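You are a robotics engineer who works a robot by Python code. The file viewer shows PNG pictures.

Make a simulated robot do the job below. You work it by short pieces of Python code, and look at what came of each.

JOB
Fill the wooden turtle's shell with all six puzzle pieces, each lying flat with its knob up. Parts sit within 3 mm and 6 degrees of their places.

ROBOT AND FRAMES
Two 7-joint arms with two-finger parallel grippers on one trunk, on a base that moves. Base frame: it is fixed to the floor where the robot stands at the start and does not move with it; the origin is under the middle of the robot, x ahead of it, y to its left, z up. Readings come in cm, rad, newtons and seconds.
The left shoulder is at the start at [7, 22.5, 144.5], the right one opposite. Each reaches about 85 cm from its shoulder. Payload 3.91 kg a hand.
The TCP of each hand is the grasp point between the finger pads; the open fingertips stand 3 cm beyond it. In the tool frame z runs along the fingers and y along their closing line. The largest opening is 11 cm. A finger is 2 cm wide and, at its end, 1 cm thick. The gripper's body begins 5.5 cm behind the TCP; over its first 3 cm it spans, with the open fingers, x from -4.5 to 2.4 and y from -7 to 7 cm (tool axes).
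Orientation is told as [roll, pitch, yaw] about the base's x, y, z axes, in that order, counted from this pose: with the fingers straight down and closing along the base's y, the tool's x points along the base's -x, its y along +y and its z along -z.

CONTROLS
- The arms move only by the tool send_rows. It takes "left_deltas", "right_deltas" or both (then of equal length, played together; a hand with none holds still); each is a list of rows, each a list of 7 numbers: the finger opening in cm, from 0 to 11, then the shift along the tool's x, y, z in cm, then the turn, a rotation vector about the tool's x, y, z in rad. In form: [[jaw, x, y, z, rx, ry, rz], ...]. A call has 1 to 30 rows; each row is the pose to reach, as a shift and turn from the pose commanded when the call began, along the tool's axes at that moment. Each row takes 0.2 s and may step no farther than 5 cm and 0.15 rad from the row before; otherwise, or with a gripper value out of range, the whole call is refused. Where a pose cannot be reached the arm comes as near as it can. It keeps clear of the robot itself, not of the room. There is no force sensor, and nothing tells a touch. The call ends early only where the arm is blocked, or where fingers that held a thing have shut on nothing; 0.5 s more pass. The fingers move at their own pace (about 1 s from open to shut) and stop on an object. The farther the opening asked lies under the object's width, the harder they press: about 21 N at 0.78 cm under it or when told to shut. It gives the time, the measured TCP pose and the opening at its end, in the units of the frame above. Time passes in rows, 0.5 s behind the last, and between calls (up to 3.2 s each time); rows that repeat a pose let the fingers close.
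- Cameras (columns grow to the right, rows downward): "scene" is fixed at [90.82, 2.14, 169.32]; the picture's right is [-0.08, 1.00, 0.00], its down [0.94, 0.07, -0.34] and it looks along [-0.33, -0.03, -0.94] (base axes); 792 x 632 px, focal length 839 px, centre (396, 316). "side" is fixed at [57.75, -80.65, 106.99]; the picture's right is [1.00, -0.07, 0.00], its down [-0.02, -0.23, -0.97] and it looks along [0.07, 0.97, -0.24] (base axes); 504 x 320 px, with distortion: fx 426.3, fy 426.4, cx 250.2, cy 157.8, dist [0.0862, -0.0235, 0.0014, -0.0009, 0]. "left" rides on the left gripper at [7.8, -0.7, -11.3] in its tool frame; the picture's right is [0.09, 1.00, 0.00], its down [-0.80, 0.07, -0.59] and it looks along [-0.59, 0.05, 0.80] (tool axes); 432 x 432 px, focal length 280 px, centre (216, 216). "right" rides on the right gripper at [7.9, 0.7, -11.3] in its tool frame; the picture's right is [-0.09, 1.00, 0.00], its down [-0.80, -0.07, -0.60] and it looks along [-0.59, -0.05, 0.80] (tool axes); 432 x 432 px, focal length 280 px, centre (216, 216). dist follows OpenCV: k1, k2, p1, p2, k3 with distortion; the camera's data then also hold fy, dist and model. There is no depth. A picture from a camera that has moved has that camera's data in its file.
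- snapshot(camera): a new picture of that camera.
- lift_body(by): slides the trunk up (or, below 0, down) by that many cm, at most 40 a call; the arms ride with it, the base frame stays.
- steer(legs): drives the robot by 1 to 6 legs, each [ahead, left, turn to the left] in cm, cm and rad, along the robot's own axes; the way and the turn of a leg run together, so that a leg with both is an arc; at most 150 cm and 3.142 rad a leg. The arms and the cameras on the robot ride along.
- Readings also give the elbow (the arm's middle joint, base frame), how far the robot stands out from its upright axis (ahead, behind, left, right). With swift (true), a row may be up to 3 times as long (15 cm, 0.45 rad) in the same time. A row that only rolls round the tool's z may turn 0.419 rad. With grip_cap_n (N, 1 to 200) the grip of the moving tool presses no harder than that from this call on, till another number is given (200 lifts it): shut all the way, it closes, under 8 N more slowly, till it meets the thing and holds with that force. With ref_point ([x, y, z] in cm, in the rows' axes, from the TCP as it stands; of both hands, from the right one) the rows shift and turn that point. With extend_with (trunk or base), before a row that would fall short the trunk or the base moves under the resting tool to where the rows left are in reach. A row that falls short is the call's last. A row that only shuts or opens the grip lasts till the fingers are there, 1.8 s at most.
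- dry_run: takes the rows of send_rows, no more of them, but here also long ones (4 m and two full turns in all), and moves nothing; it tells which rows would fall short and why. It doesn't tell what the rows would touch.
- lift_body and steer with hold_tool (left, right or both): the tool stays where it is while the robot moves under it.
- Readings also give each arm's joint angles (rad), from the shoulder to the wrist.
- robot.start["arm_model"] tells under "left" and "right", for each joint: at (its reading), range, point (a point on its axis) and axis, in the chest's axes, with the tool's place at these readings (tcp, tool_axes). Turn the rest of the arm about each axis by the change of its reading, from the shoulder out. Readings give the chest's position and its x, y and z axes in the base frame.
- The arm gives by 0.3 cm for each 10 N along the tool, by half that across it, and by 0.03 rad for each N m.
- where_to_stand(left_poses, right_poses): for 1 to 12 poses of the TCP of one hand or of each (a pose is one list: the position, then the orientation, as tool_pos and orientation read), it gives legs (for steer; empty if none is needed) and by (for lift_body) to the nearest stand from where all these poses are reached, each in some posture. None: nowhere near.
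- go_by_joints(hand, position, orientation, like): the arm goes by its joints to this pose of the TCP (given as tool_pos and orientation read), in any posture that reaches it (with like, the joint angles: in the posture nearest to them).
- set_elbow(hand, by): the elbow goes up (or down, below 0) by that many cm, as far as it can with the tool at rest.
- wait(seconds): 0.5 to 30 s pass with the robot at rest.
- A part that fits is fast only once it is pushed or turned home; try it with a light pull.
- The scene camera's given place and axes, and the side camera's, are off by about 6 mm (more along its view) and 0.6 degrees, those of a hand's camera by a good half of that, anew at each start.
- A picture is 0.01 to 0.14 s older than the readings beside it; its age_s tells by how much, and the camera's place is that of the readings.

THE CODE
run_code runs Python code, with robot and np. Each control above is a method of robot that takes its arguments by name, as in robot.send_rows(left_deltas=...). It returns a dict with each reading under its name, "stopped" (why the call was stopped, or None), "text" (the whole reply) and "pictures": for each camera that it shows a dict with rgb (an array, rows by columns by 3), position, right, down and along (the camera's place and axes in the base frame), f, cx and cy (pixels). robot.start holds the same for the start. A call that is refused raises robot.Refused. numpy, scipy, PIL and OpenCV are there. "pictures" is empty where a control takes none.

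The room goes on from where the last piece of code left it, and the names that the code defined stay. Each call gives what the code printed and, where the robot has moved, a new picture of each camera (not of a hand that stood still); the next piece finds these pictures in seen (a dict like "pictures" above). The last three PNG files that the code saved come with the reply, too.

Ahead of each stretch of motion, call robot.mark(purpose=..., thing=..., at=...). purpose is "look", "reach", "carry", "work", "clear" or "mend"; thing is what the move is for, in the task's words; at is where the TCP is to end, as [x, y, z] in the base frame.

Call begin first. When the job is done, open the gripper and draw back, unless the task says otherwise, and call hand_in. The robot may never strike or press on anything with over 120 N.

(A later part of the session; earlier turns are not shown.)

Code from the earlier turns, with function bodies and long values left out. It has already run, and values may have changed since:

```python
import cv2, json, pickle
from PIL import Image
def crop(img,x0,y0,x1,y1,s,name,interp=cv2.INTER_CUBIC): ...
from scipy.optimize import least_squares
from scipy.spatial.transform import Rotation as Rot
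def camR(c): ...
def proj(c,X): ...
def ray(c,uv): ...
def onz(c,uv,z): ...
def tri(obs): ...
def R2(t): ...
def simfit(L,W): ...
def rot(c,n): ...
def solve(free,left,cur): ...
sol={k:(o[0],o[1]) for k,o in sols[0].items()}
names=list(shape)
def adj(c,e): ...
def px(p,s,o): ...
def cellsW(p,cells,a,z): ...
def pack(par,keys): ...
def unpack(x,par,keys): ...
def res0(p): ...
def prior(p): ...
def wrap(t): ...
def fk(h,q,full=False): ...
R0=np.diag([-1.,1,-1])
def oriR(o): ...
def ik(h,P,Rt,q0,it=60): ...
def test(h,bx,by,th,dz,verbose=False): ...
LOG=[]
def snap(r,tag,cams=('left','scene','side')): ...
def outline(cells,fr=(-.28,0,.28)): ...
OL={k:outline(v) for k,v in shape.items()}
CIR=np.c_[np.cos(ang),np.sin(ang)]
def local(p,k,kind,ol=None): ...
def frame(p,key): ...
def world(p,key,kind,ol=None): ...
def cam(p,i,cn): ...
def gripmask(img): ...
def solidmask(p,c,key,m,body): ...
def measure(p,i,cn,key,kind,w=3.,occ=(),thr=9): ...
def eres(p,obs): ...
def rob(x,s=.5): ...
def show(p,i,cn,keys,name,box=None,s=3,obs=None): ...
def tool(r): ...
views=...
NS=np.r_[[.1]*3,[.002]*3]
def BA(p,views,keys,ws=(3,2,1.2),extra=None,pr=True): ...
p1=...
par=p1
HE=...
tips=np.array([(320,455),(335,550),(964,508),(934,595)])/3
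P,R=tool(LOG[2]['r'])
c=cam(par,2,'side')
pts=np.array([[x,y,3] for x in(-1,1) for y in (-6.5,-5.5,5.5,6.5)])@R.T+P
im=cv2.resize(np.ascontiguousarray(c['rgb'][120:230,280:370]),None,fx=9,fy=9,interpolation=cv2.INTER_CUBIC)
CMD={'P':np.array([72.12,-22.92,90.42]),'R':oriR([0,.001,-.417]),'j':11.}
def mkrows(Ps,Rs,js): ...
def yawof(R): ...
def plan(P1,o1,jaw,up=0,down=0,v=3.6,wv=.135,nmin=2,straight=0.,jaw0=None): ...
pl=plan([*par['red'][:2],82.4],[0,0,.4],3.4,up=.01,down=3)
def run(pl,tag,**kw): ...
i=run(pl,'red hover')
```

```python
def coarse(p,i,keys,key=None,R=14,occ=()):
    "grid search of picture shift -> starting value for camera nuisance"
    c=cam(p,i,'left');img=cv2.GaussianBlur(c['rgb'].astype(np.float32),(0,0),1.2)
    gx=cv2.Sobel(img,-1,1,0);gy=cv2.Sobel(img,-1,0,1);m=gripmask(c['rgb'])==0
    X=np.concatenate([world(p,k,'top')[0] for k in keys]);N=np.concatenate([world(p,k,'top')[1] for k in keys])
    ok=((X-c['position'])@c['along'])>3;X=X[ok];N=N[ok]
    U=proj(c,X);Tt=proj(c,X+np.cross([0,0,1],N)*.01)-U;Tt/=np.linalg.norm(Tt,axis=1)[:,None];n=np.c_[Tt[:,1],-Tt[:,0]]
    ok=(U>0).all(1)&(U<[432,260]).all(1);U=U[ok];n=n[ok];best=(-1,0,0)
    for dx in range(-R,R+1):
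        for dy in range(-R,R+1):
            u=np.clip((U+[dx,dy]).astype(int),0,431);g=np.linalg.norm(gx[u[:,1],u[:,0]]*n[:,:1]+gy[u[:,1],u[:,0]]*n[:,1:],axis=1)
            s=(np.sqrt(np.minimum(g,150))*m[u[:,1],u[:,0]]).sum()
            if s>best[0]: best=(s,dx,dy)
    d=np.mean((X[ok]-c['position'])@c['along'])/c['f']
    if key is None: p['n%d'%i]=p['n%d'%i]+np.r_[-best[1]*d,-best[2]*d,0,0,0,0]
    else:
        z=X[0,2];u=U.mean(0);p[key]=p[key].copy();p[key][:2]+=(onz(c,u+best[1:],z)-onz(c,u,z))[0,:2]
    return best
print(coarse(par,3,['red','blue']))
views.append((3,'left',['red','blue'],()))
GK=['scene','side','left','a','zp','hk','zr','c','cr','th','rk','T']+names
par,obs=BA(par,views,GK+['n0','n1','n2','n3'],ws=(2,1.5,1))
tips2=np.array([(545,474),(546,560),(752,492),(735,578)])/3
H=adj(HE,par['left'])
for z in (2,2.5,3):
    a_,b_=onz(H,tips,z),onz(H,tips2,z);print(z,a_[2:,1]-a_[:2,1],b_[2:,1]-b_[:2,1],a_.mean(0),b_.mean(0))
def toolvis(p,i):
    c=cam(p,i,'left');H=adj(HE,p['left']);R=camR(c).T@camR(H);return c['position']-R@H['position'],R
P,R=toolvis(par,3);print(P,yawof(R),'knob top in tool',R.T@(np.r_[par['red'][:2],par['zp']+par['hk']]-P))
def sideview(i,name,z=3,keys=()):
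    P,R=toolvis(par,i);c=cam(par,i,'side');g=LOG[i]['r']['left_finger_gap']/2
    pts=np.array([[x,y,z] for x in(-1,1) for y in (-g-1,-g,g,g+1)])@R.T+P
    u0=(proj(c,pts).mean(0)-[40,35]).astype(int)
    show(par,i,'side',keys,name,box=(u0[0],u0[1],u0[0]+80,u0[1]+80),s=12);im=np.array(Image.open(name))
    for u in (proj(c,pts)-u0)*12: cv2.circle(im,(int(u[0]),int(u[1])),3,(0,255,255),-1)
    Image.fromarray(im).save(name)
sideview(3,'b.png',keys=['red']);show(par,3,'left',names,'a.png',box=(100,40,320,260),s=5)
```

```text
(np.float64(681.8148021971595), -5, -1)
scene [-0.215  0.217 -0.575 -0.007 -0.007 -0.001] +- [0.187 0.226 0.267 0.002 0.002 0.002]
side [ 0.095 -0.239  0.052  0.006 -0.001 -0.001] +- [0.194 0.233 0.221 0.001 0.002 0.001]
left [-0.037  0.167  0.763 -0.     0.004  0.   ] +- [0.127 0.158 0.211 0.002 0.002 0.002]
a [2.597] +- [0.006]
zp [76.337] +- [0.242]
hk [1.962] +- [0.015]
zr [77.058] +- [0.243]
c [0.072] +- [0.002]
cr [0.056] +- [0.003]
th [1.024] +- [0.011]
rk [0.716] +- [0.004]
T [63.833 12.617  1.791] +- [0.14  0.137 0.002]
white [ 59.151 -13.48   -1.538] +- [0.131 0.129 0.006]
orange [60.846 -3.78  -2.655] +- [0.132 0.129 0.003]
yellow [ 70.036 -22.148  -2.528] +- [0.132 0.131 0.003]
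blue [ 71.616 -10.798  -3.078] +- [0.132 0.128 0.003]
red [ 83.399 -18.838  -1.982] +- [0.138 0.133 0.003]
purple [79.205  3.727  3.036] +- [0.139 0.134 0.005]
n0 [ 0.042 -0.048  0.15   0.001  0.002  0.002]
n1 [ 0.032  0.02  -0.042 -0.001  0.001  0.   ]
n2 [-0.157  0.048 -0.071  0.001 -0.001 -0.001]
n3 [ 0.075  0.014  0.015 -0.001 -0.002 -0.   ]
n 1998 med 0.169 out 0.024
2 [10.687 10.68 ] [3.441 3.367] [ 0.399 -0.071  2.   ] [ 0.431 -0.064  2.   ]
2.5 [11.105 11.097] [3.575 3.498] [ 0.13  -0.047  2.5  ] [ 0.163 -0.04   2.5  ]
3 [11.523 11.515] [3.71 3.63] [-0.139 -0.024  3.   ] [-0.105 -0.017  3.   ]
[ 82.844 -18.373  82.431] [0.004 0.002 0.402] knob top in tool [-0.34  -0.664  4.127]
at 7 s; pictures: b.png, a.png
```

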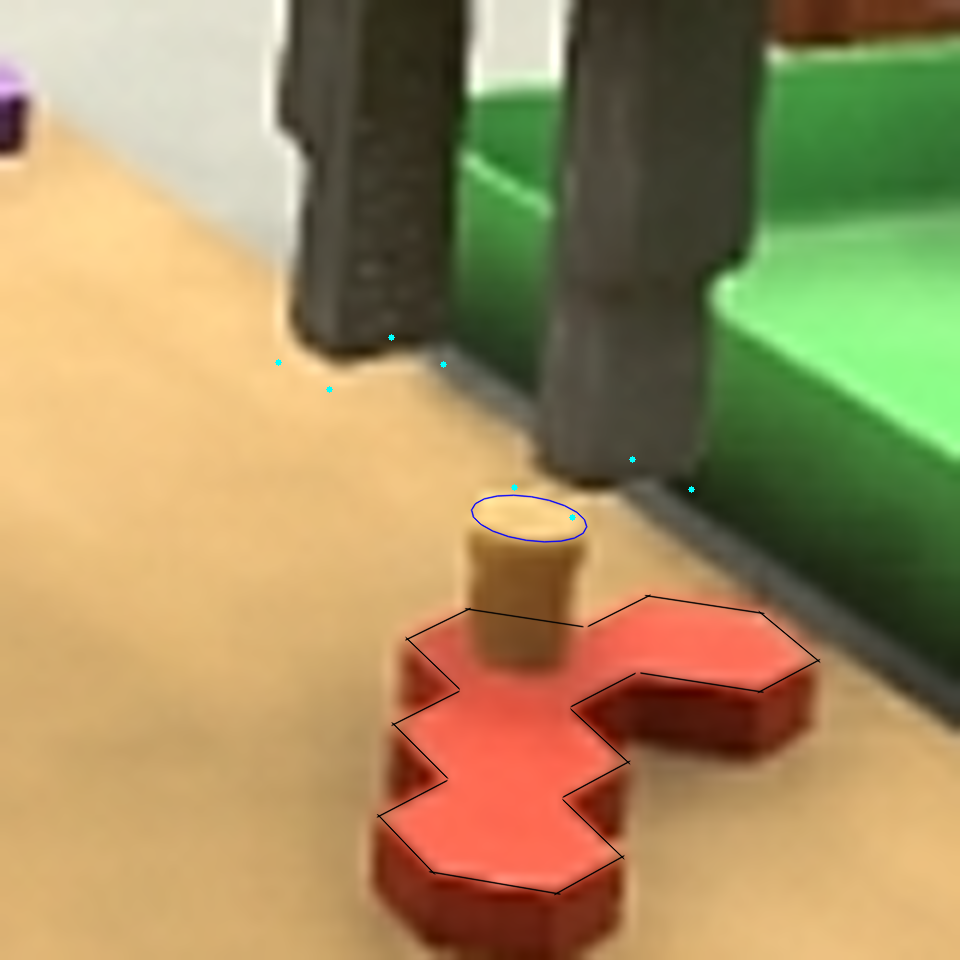

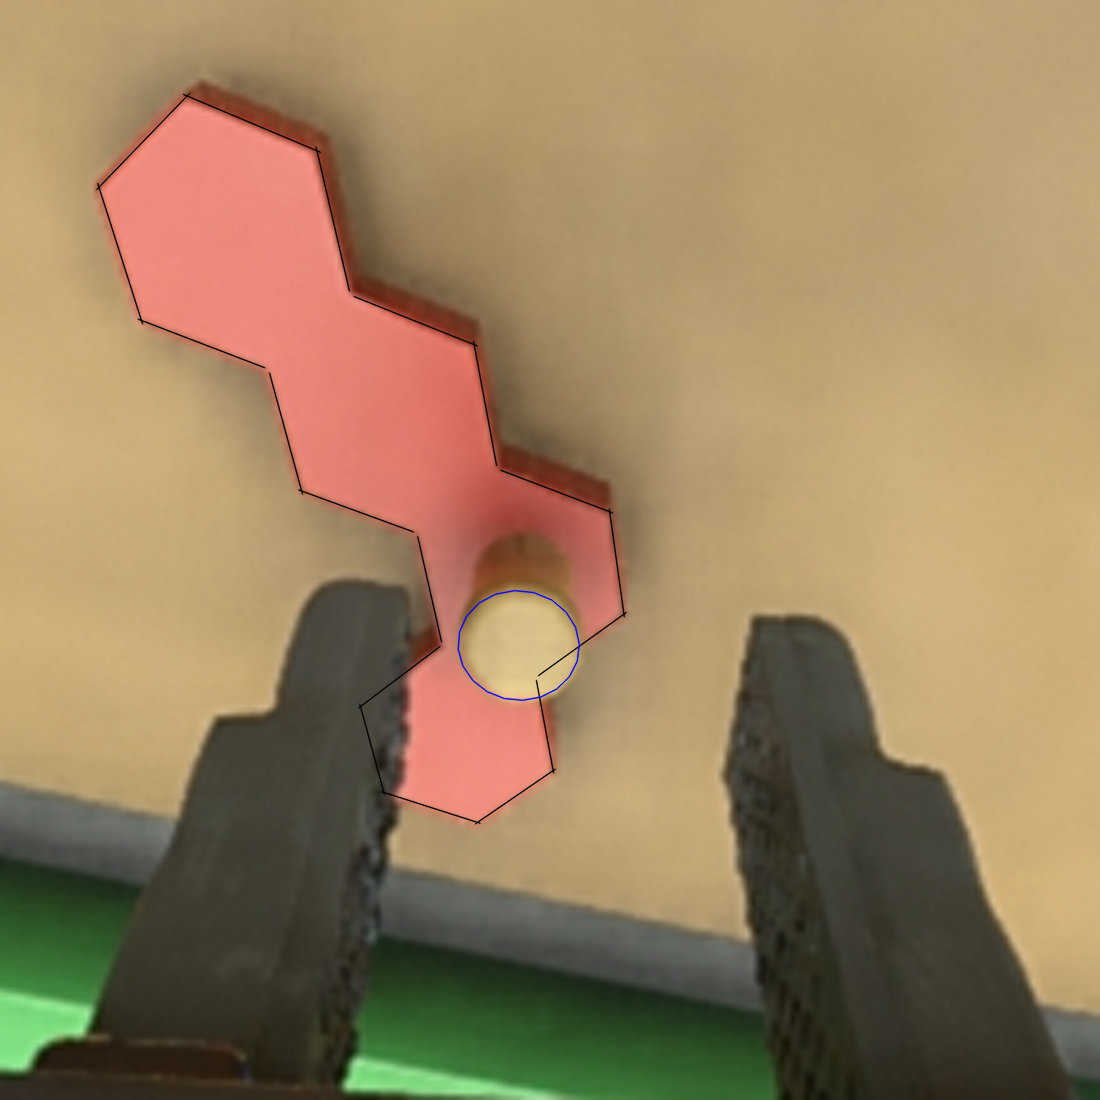

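```python
GRIP=np.array([.08,-.04,1.3])   # knob top in the tool when held
def grasp(i,k):
    P,R=toolvis(par,i);K=np.r_[par[k][:2],par['zp']+par['hk']]
    d=K-R@GRIP-P;print('delta',d);assert np.linalg.norm(d[:2])<.85 and -4.2<d[2]<-1.5
    P1=CMD['P']+d;robot.mark(purpose='reach',thing=k+' puzzle piece',at=[float(v) for v in P1])
    Ps=[CMD['P']+d*np.array([a,a,b]) for a,b in ((.6,.2),(1,.55),(1,.85),(1,1),(1,1))]
    return run((Ps,[CMD['R']]*5,[CMD['j']]*4+[0.]),k+' grasp')
i=grasp(3,'red')
print(coarse(par,i,['red']))
par,obs=BA(par,[(i,'left',['red'],())],['n%d'%i])
P,R=toolvis(par,i);print(P,yawof(R),'knob top in tool',R.T@(np.r_[par['red'][:2],par['zp']+par['hk']]-P))
sideview(i,'b.png',2.6,keys=['red']);show(par,i,'left',names,'a.png')
```

```text
delta [ 0.619 -0.401 -2.831]
4 red grasp t 9.1 stopped None gap 1.37 cmd [ 83.712 -19.107  79.569] [0.  0.  0.4]
  read-cmd [ 0.058  0.197 -0.009] [ 0.004 -0.003 -0.001] cam-cmd [-0.034  0.287 -0.004] [ 0.003 -0.004  0.001]
  q [0.763, 0.147, -0.021, 0.445, -0.318, -1.19, 1.028] trunk [-83.0, 11.0]
(np.float64(424.3617985201834), -3, -1)
n4 [ 0.137  0.057 -0.097 -0.     0.001 -0.001]
n 53 med 0.283 out 0.038
[ 83.597 -18.693  79.678] [ 0.003 -0.004  0.403] knob top in tool [ 0.244 -0.06   1.377]
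at 9 s; pictures: scene, left, side, b.png, a.png
```

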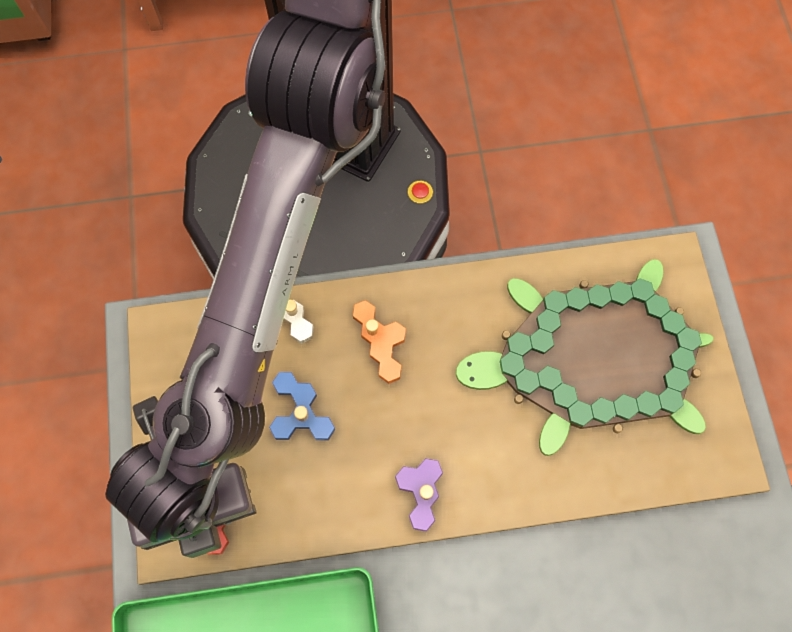

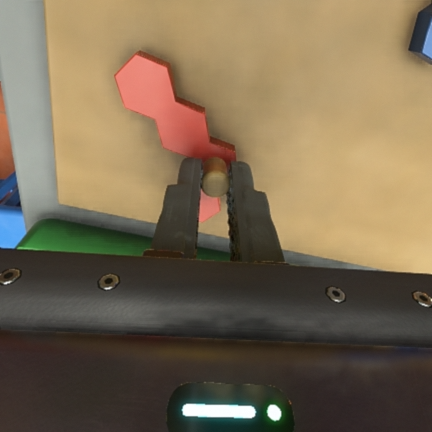

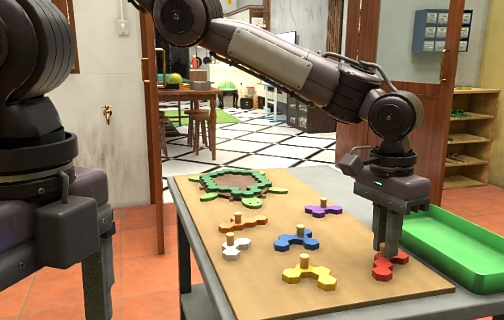

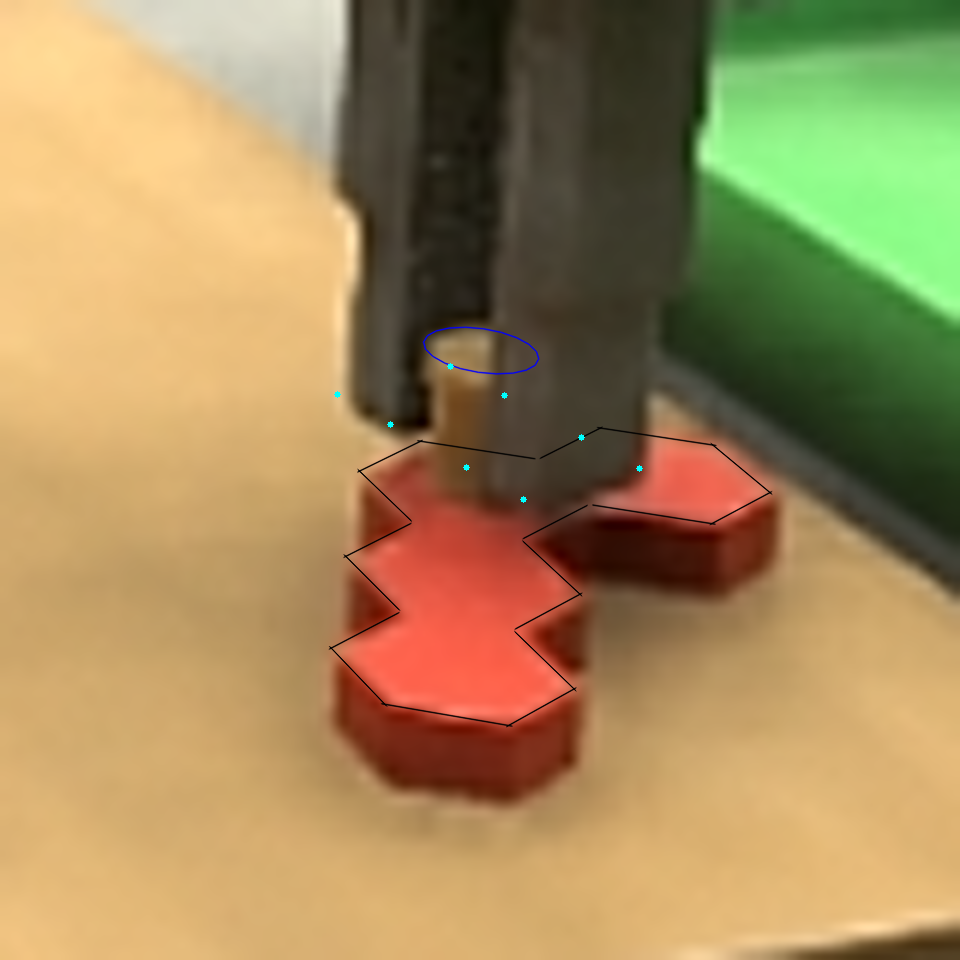

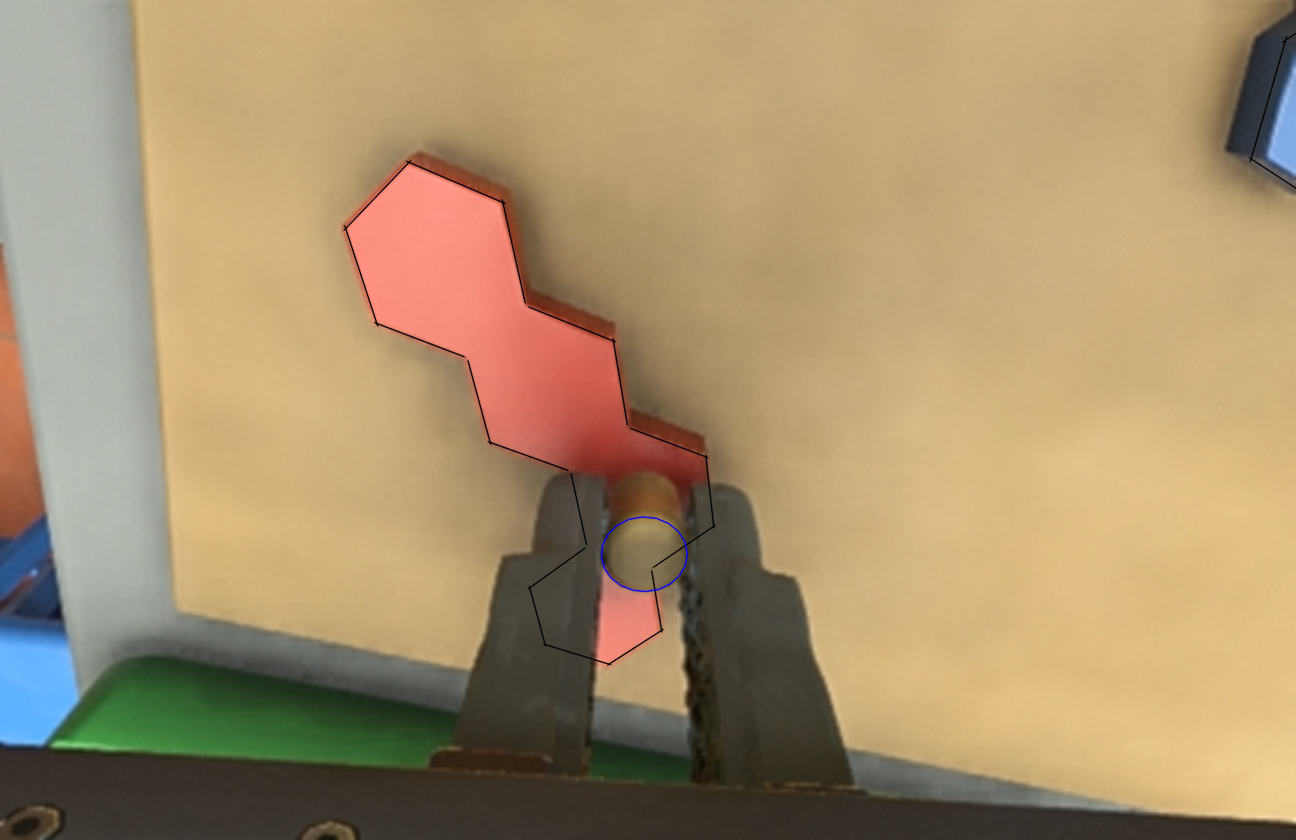

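```python
def goalof(p,k): return np.r_[cellsW(p['T'],[sol[k][1]],p['a'][0],0)[0,:2],p['T'][2]+sol[k][0]*np.pi/3]
HELD={}
def hold(i,key):
    P,R=toolvis(par,i);Rp,tp=frame(par,key);HELD.update(R=R.T@Rp,t=R.T@(tp-P))
    print('in tool',HELD['t'],np.degrees(Rot.from_matrix(R0@HELD['R']).as_euler('zyx')))
def heldpose(i):
    P,R=toolvis(par,i);Rp=R@HELD['R'];t=P+R@HELD['t'];z=Rp[:,2];w=np.cross([0,0,1],z)
    Ry=cv2.Rodrigues(w)[0].T@Rp;return np.array([t[0],t[1],np.arctan2(Ry[1,0],Ry[0,0]),t[2],w[0],w[1]])
def carry(i,k,key,gap=.8,up=7,down=6,off=(0,0,0)):
    g=goalof(par,k);d=wrap(g[2]-par[key][2]);P,R=toolvis(par,i);hold(i,key)
    o1=yawof(CMD['R'])+[0,0,d];R1=Rot.from_euler('z',d).as_matrix()@R
    P1=np.r_[g[:2],par['zr'][0]+par['th'][0]+gap]-R1@HELD['t']+(CMD['P']-P)+off
    pl=plan(P1,o1,0.,up=up,down=down,straight=1.5,v=3.8);print(len(pl[0]),pl[0][:,2])
    robot.mark(purpose='carry',thing=k+' puzzle piece',at=[float(v) for v in P1-[0,0,gap+.8]])
    return run(pl,k+' over place')
i=carry(4,'red','red')
par['red_h']=heldpose(i)
print(coarse(par,i,['T']))
par['red_h']=heldpose(i)
show(par,i,'left',['T','red_h'],'a.png')
```

```text
in tool [ 0.252 -0.067  3.339] [-136.622    0.239   -0.181]
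19 [80.254 82.001 83.571 84.597 85.259 85.724 86.054 86.28  86.417 86.473 86.451 86.348 86.155 85.853 85.405 84.724 83.807 82.753 82.114]
5 red over place t 15.1 stopped None gap 1.37 cmd [60.214 29.997 82.114] [ 0.     0.    -0.016]
  read-cmd [ 0.026  0.363 -0.044] [ 0.002  0.002 -0.001] cam-cmd [ 0.068  0.339 -0.065] [ 0.003  0.002 -0.001]
  q [0.11, 0.213, 1.187, 1.292, 0.529, -1.52, -1.323] trunk [-83.0, 11.0]
(np.float64(1152.7202550894483), -2, 1)
at 15 s; pictures: scene, left, side, a.png
```

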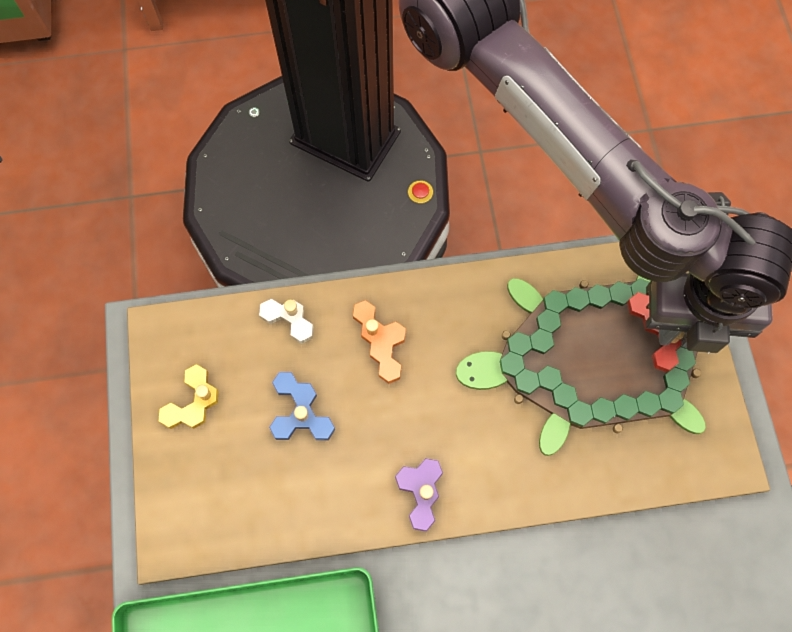

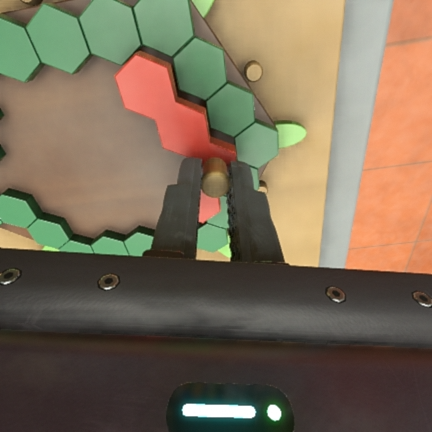

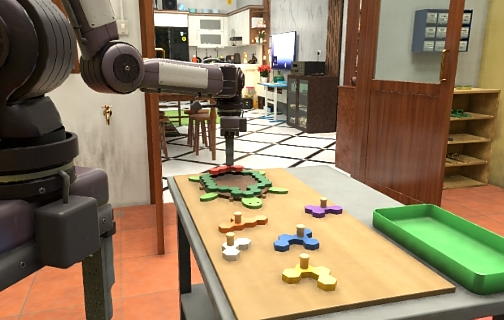

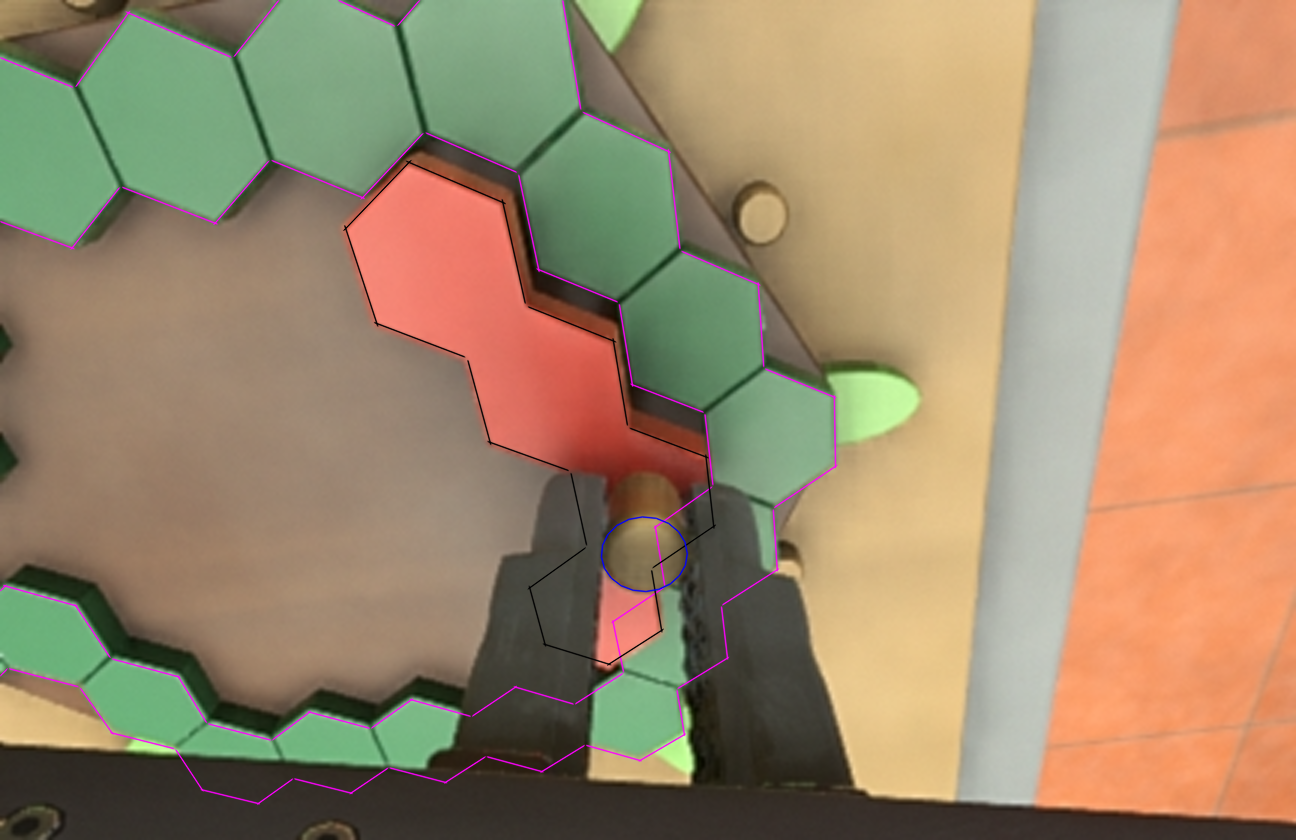

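```python
par['tr']=np.array([.8])
def local(p,k,kind,ol=None):
    if kind=='knob': return np.c_[CIR*p['rk'][0],np.full(len(CIR),p['hk'][0])],np.c_[CIR,np.zeros(len(CIR))]
    P,N=(ol or OL)[k];c=p['cr' if k=='T' else 'c'][0]
    return np.c_[P*p['a'][0]-N*c,np.full(len(P),0 if kind=='top' else -p['tr' if k=='T' else 'th'][0])],np.c_[N,np.zeros(len(N))]
def kinds(key,cn): return (('top','bot') if cn=='left' else ('top',)) if key[0]=='T' else (('top','bot') if cn=='side' else ('top','knob','bot'))
def BA(p,views,keys,ws=(3,2,1.2),extra=None,pr=True):
    for w in ws:
        obs=[measure(p,i,cn,key,kind,w if cn=='left' else min(w,1.2),occ) for i,cn,ks,occ in views for key in ks for kind in kinds(key,cn)]
        obs=[o for o in obs if o]
        def f(x):
            q=unpack(x,p,keys);r=[rob(np.concatenate(eres(q,obs))),prior(q)]
            r+=[q[k]/NS for k in keys if k[0]=='n']
            if extra: r.append(extra(q))
            return np.concatenate(r)
        o=least_squares(f,pack(p,keys),x_scale='jac',max_nfev=20);p=unpack(o.x,p,keys)
    sg=unpack(np.sqrt(np.diag(np.linalg.pinv(o.jac.T@o.jac))),p,keys)
    if pr:
        for k in keys: print(k,p[k],'+-',sg[k]) if k[0]!='n' else print(k,p[k])
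    rr=np.concatenate(eres(p,obs));print('n',len(rr),'med',np.median(np.abs(rr)).round(3),'out',(np.abs(rr)>1).mean().round(3))
    return p,obs
views.append((5,'left',['T'],('red_h',)))
left_old=par['left'].copy()
p1,obs=BA(par,views,GK+['tr','n0','n1','n2','n3','n5'],ws=(2,1.5,1))
par=p1
par,_=BA(par,[(4,'left',['red'],())],['n4'],ws=(2,1.2));hold(4,'red')
h0=heldpose(5);par['red_h']=h0.copy();print('pred',h0)
par,obs2=BA(par,[(5,'left',['red_h'],()),(5,'scene',['red_h'],())],['red_h'],ws=(2,1.5,1),extra=lambda q:(q['red_h']-h0)/[.2,.2,.05,.1,.02,.02])
print('goal',goalof(par,'red'),wrap(goalof(par,'red')[2]))
show(par,5,'left',['T','red_h'],'a.png',obs=obs+obs2);show(par,5,'scene',['T','red_h'],'b.png',box=(590,270,720,420),s=7,obs=obs2)
```

```text
scene [-0.202  0.221 -0.495 -0.007 -0.007 -0.001] +- [0.184 0.224 0.248 0.002 0.002 0.002]
side [ 0.099 -0.236  0.112  0.006 -0.001 -0.001] +- [0.185 0.231 0.201 0.001 0.002 0.001]
left [-0.03   0.183  0.765  0.     0.004  0.   ] +- [0.125 0.157 0.21  0.001 0.002 0.002]
a [2.594] +- [0.005]
zp [76.352] +- [0.236]
hk [1.962] +- [0.015]
zr [77.064] +- [0.236]
c [0.072] +- [0.002]
cr [0.056] +- [0.002]
th [1.023] +- [0.011]
rk [0.716] +- [0.004]
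T [63.839 12.588  1.791] +- [0.134 0.13  0.002]
white [ 59.16  -13.484  -1.538] +- [0.13  0.127 0.006]
orange [60.855 -3.794 -2.655] +- [0.13  0.126 0.003]
yellow [ 70.034 -22.147  -2.528] +- [0.131 0.13  0.003]
blue [ 71.613 -10.804  -3.078] +- [0.131 0.127 0.002]
red [ 83.385 -18.838  -1.982] +- [0.137 0.133 0.002]
purple [79.196  3.706  3.036] +- [0.135 0.13  0.005]
tr [0.85] +- [0.021]
n0 [ 0.004 -0.045  0.183  0.001  0.002  0.002]
n1 [ 0.021  0.017 -0.024 -0.001  0.001 -0.   ]
n2 [-0.161  0.038 -0.065  0.    -0.001 -0.001]
n3 [ 0.071  0.004  0.016 -0.001 -0.002 -0.   ]
n5 [ 0.058  0.025 -0.059  0.001  0.001  0.   ]
n 2095 med 0.171 out 0.023
n4 [ 0.133  0.048 -0.102 -0.     0.001 -0.001]
n 53 med 0.281 out 0.038
in tool [ 0.256 -0.055  3.323] [-136.618    0.237   -0.18 ]
pred [59.986 30.376 -2.401 78.782  0.002  0.007]
red_h [59.947 30.388 -2.398 78.91   0.    -0.001] +- [0.009 0.009 0.003 0.021 0.008 0.006]
n 69 med 0.2 out 0.101
goal [59.871 30.311  3.885] -2.3977508781556764
at 15 s; pictures: a.png, b.png
```

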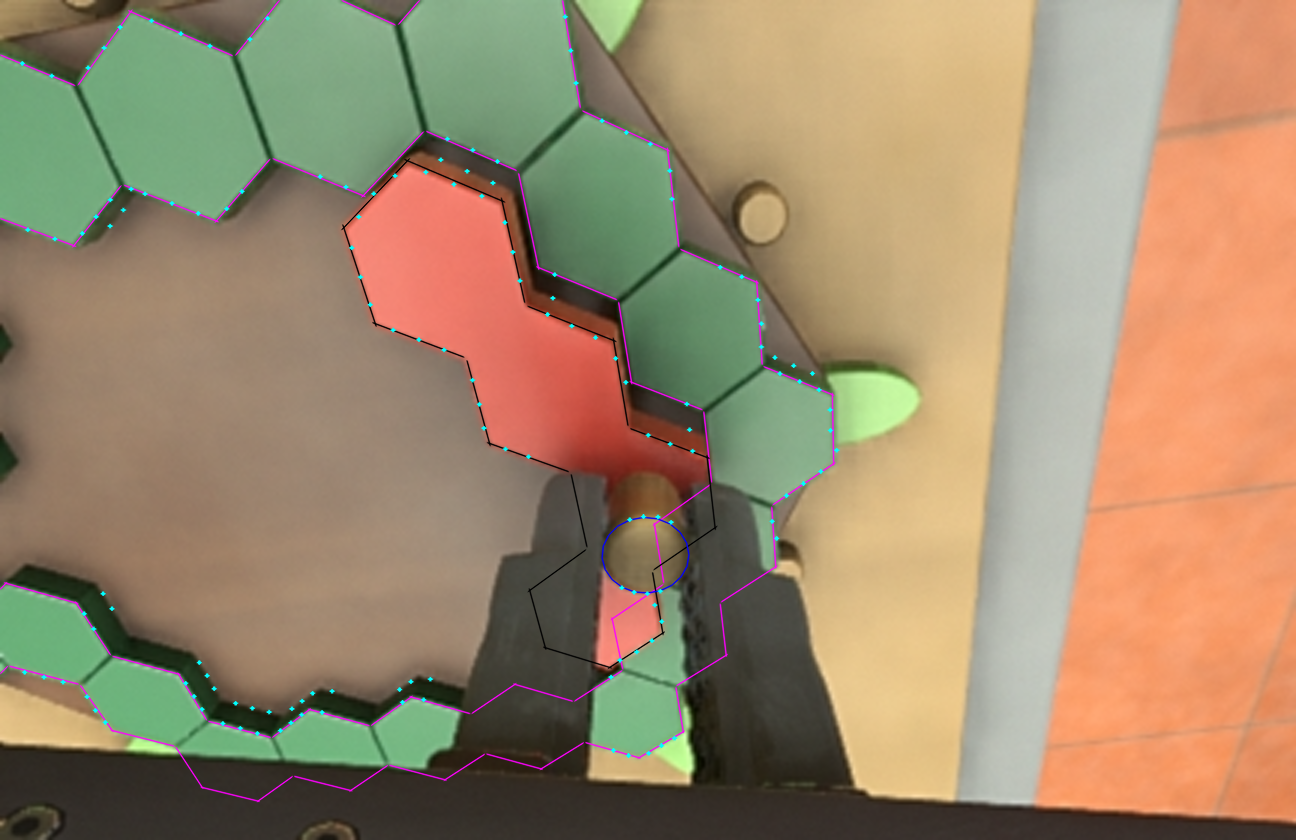

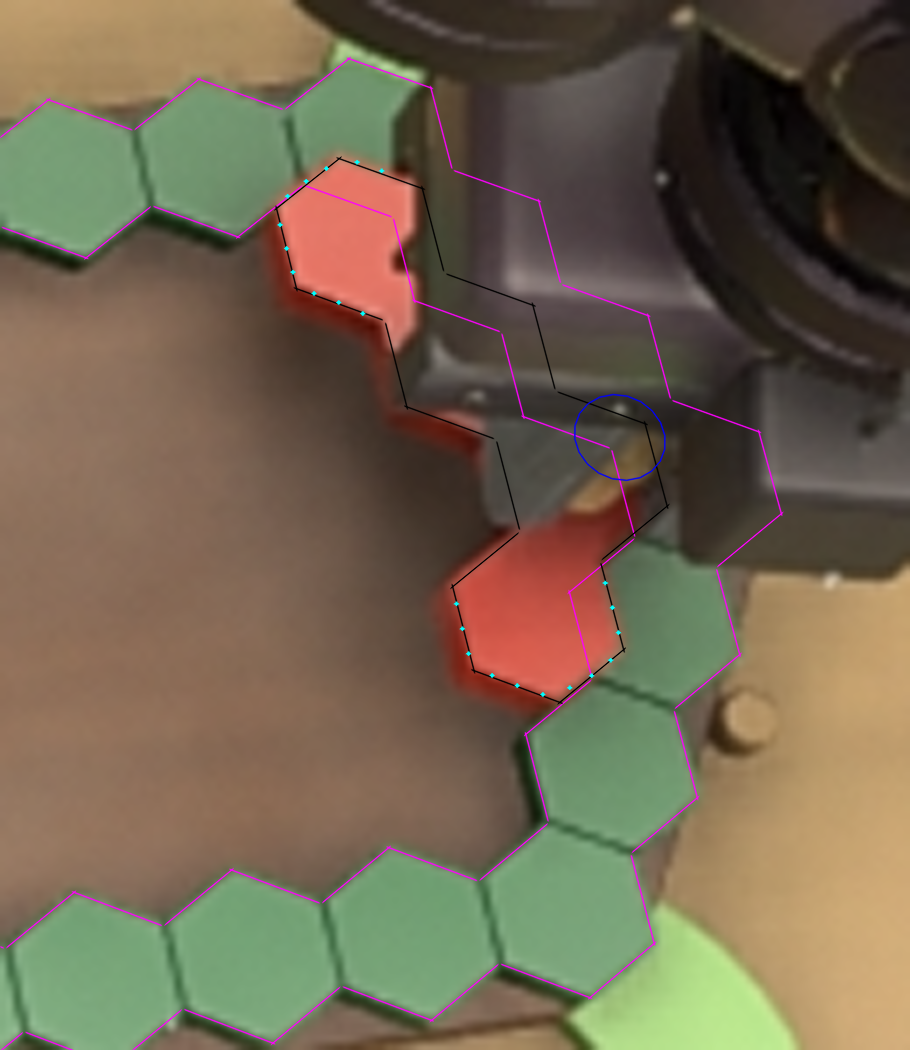

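```python
placed=[]
def fitheld(i,k,name='a.png',scene=True,hs=(.2,.2,.05,.08,.02,.02)):
    global par
    key=k+'_h';st=['T']+placed
    coarse(par,i,st,R=9);par[key]=heldpose(i)
    par,obs=BA(par,[(i,'left',st,(key,))],['n%d'%i],ws=(2,1.3,.9),pr=False)
    h0=heldpose(i);par[key]=h0.copy();g=goalof(par,k)
    V=[(i,'left',[key],())]+([(i,'scene',[key],())] if scene else [])
    par,obs2=BA(par,V,[key],ws=(1.5,1.2,.9),extra=lambda q:(q[key]-h0)/hs,pr=False)
    P,R=toolvis(par,i);print('toolvis-cmd',P-CMD['P'],yawof(R)-yawof(CMD['R']))
    for nm,h in (('rigid',h0),('fit  ',par[key])): print(nm,'off',h[:2]-g[:2],'deg',np.degrees(wrap(h[2]-g[2])).round(2),'top-rim',(h[3]-par['zr'][0]).round(3),'tilt',h[4:])
    show(par,i,'left',st+[key],name,obs=obs2);show(par,i,'scene',st+[key],'b.png',box=(490,270,720,440),s=5,obs=obs2)
def nudge(d,dyaw=0,tag='lower',n=3):
    d=np.array(d,float);o=yawof(CMD['R'])
    fz={1:[1],2:[.5,1],3:[.25,.7,1],4:[.1,.45,.8,1]}[n]
    return run(([CMD['P']+d*[1,1,f] for f in fz],[oriR(o+[0,0,dyaw])]*n,[CMD['j']]*n),tag)
hold(5,'red_h')
i=nudge([-.085,-.11,-1.35])
fitheld(i,'red')
```

```text
in tool [ 0.295 -0.043  3.196] [-136.49    -0.213   -0.262]
6 lower t 16.1 stopped None gap 1.37 cmd [60.129 29.887 80.764] [ 0.     0.    -0.016]
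  read-cmd [0.071 0.233 0.186] [ 0.     0.002 -0.001] cam-cmd [0.098 0.29  0.145] [ 0.002  0.    -0.   ]
  q [0.124, 0.204, 1.203, 1.262, 0.517, -1.484, -1.323] trunk [-83.0, 11.0]
n 67 med 0.235 out 0.06
n 73 med 0.29 out 0.041
toolvis-cmd [0.138 0.316 0.099] [ 0.003  0.001 -0.003]
rigid off [ 0.097 -0.135] deg -0.2 top-rim 0.604 tilt [-0.002 -0.002]
fit   off [ 0.009 -0.156] deg -0.04 top-rim 0.6 tilt [-0.024  0.055]
at 16 s; pictures: scene, left, side, a.png, b.png
```

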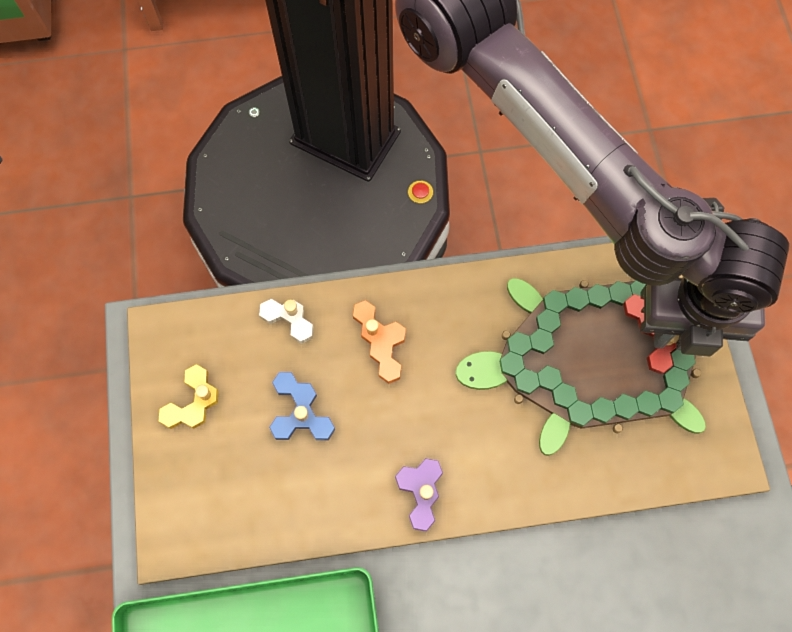

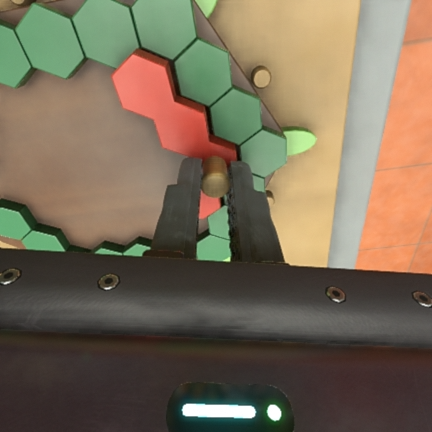

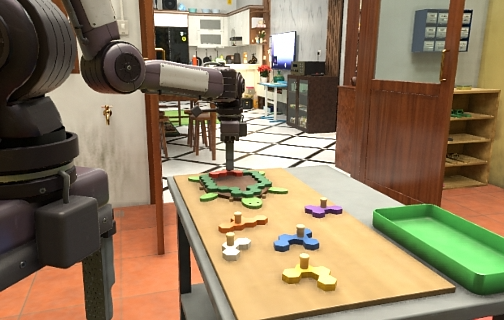

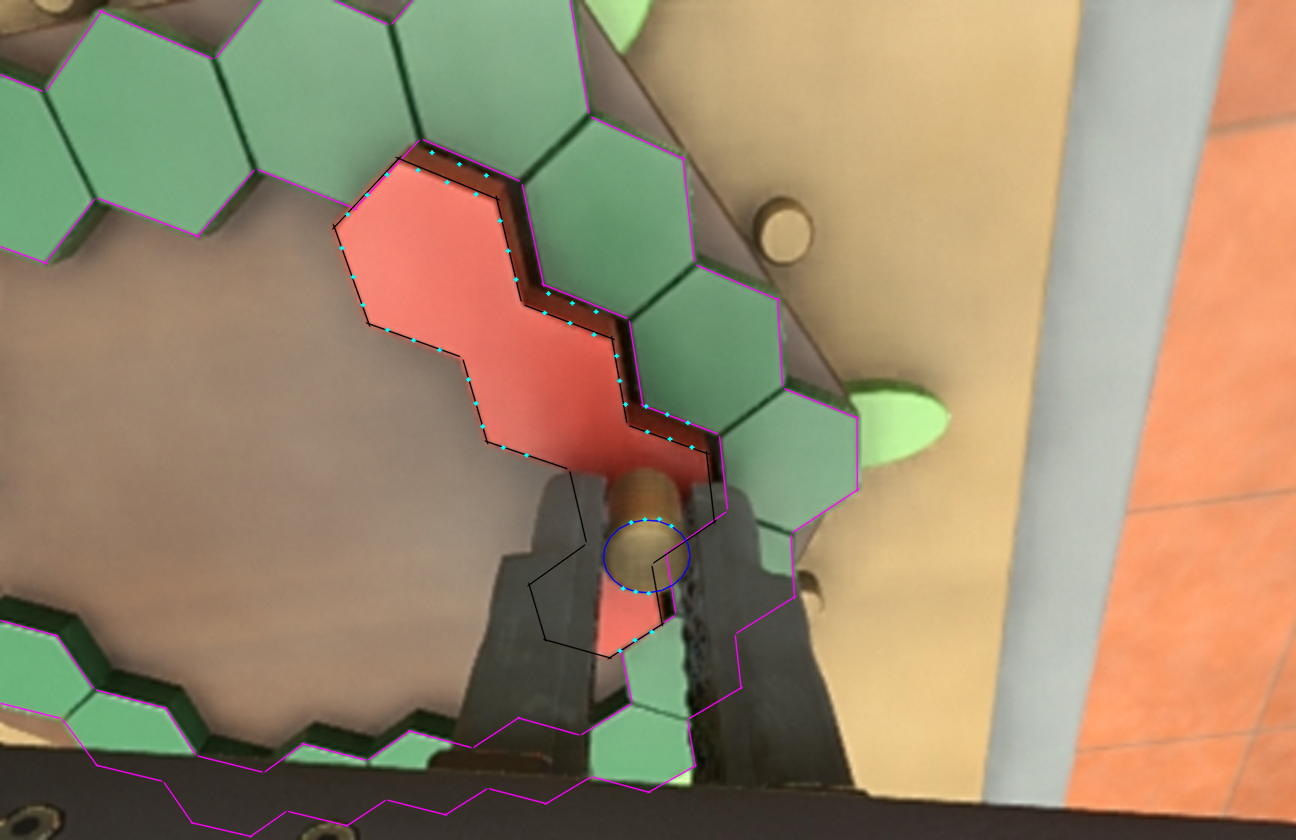

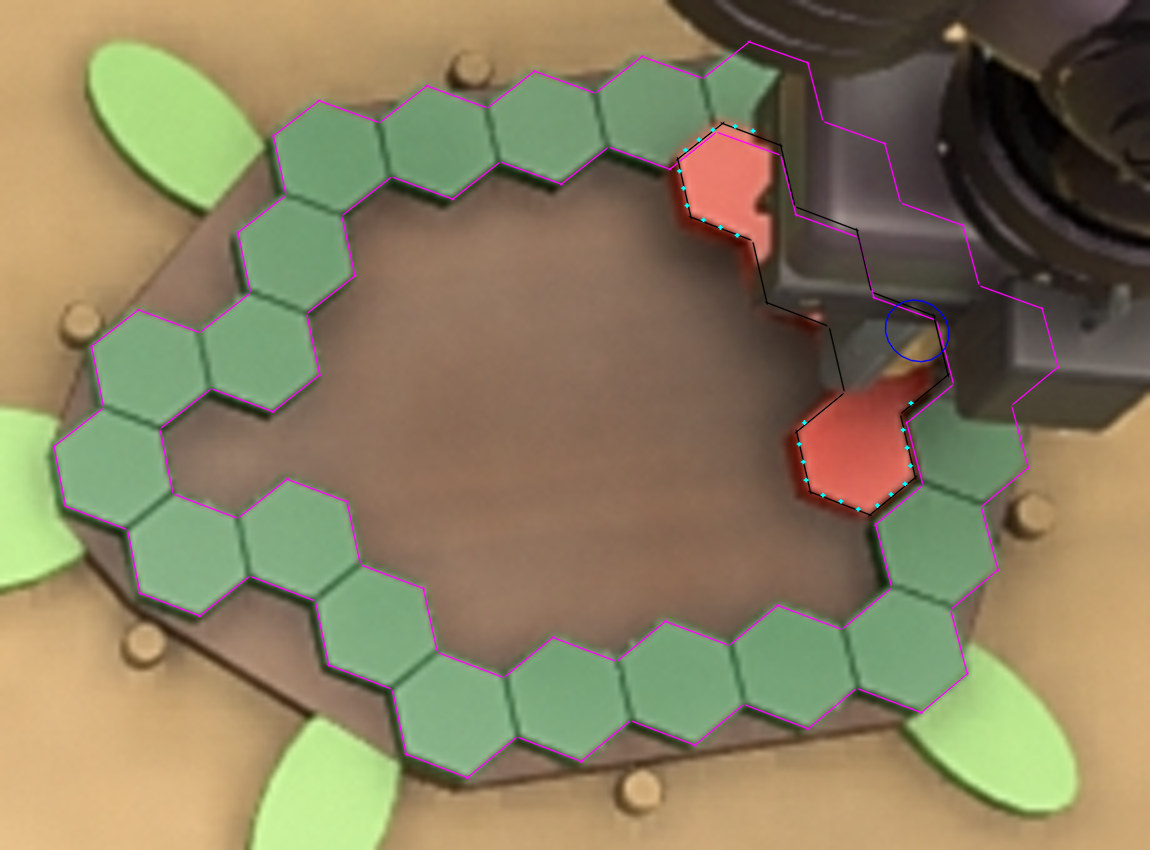

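```python
i=nudge([0,.16,0],n=1)
fitheld(i,'red',hs=(.2,.2,.05,.08,.04,.04))
```

```text
7 lower t 16.6 stopped None gap 1.37 cmd [60.129 30.047 80.764] [ 0.     0.    -0.016]
  read-cmd [ 0.011  0.213 -0.014] [ 0.     0.002 -0.001] cam-cmd [-0.042  0.097 -0.006] [ 0.001  0.    -0.001]
  q [0.126, 0.206, 1.208, 1.257, 0.511, -1.48, -1.326] trunk [-83.0, 11.0]
n 60 med 0.23 out 0.083
n 75 med 0.325 out 0.173
toolvis-cmd [0.082 0.284 0.009] [ 0.003  0.    -0.004]
rigid off [ 0.044 -0.009] deg -0.24 top-rim 0.513 tilt [-0.002 -0.003]
fit   off [-0.057 -0.027] deg 0.44 top-rim 0.559 tilt [-0.022  0.051]
at 17 s; pictures: scene, side, a.png, b.png
```

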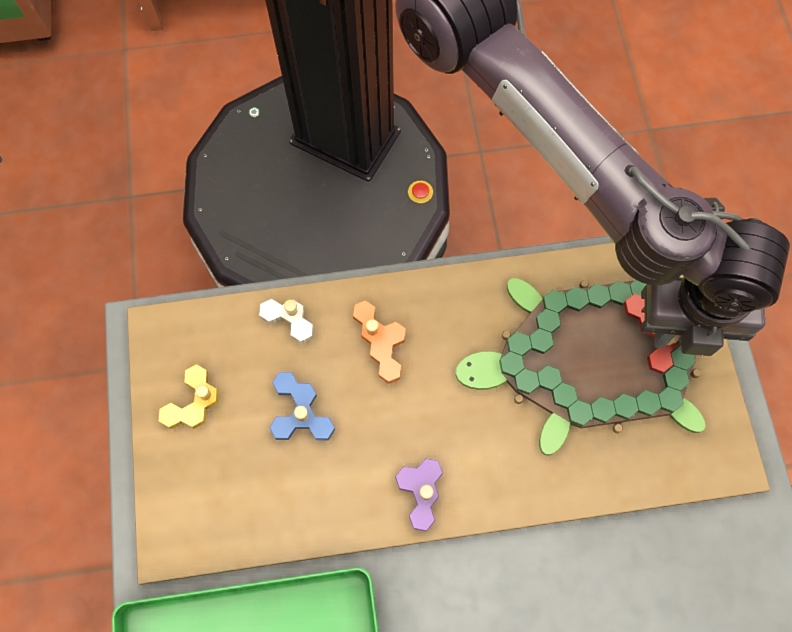

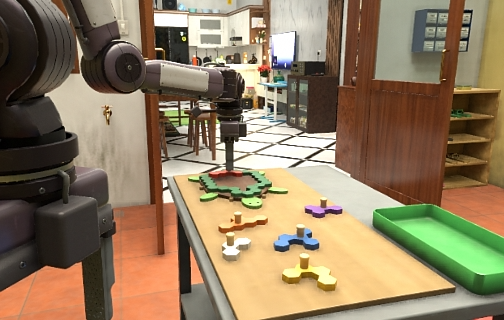

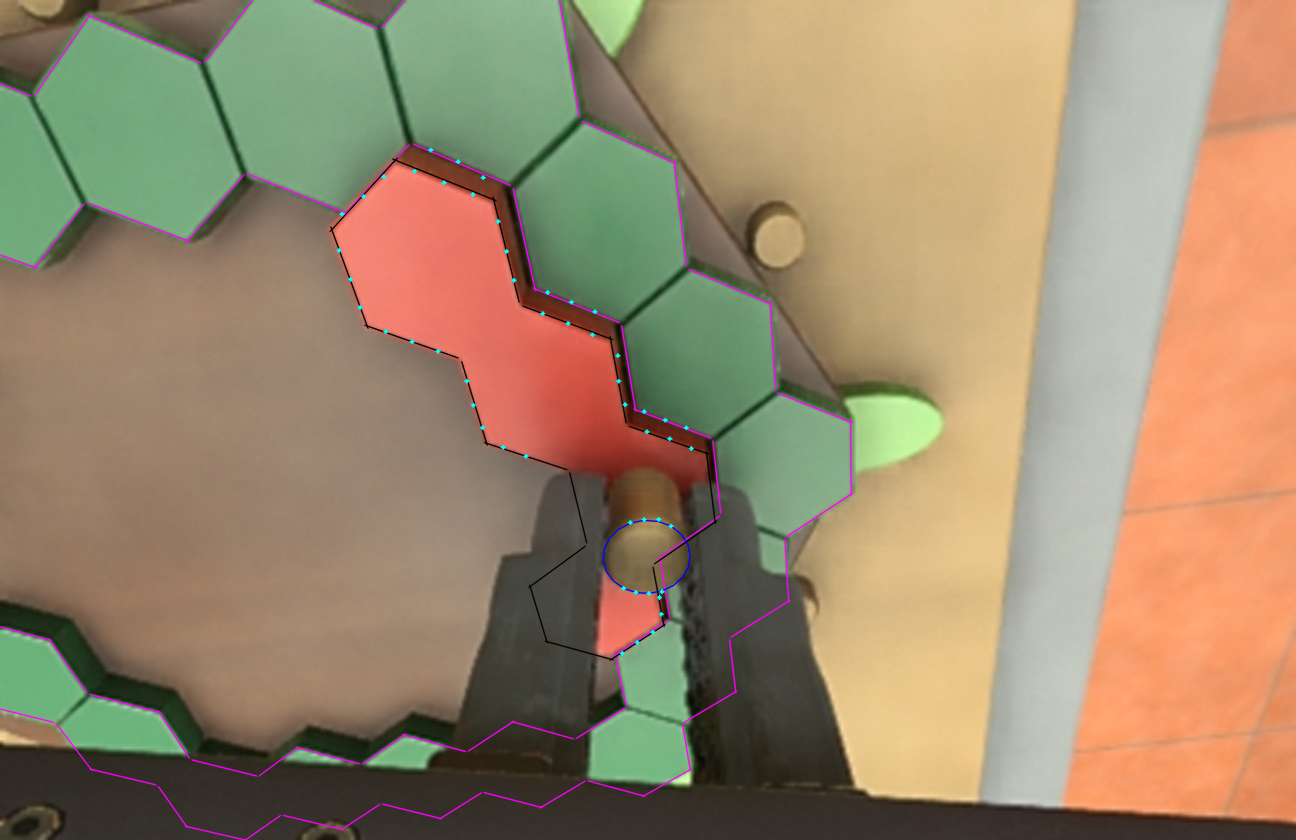

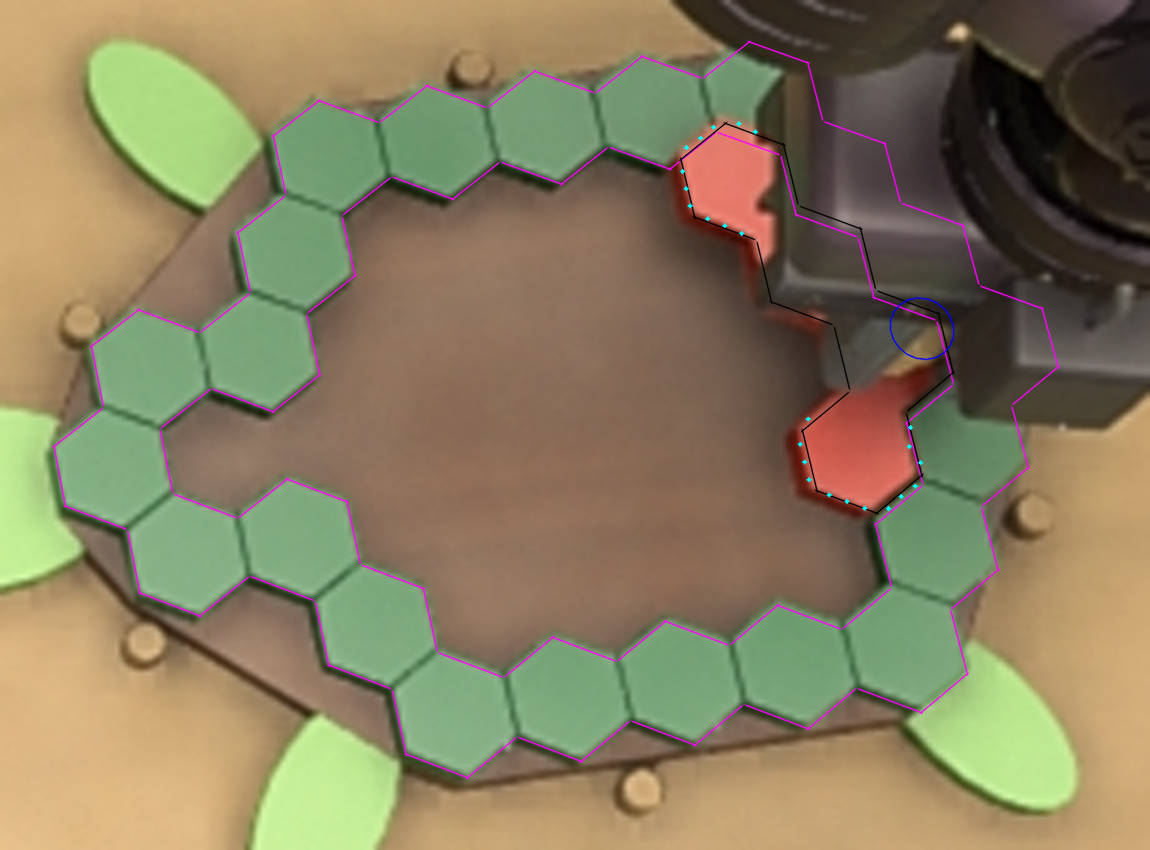

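```python
hold(7,'red_h')
P=CMD['P']
i=run(([P+[.15,.05,0],P+[.15,.05,-.05],P+[.15,.05,-.25]],[CMD['R']]*3,[0.]*3),'lower')
fitheld(i,'red',hs=(.2,.2,.05,.08,.04,.04))
```

```text
in tool [ 0.395 -0.062  3.149] [-135.772    2.85    -1.451]
8 lower t 17.3 stopped None gap 1.37 cmd [60.279 30.097 80.514] [ 0.     0.    -0.016]
  read-cmd [-0.139  0.253  0.156] [ 0.     0.002 -0.001] cam-cmd [-0.031  0.304  0.157] [0.003 0.    0.   ]
  q [0.129, 0.211, 1.208, 1.244, 0.51, -1.475, -1.323] trunk [-83.0, 11.0]
n 53 med 0.175 out 0.075
n 74 med 0.326 out 0.162
toolvis-cmd [0.04  0.322 0.169] [ 0.004  0.    -0.003]
rigid off [0.051 0.065] deg 0.46 top-rim 0.47 tilt [-0.021  0.051]
fit   off [0.064 0.03 ] deg -0.07 top-rim 0.45 tilt [-0.035  0.047]
at 17 s; pictures: scene, side, a.png, b.png
```

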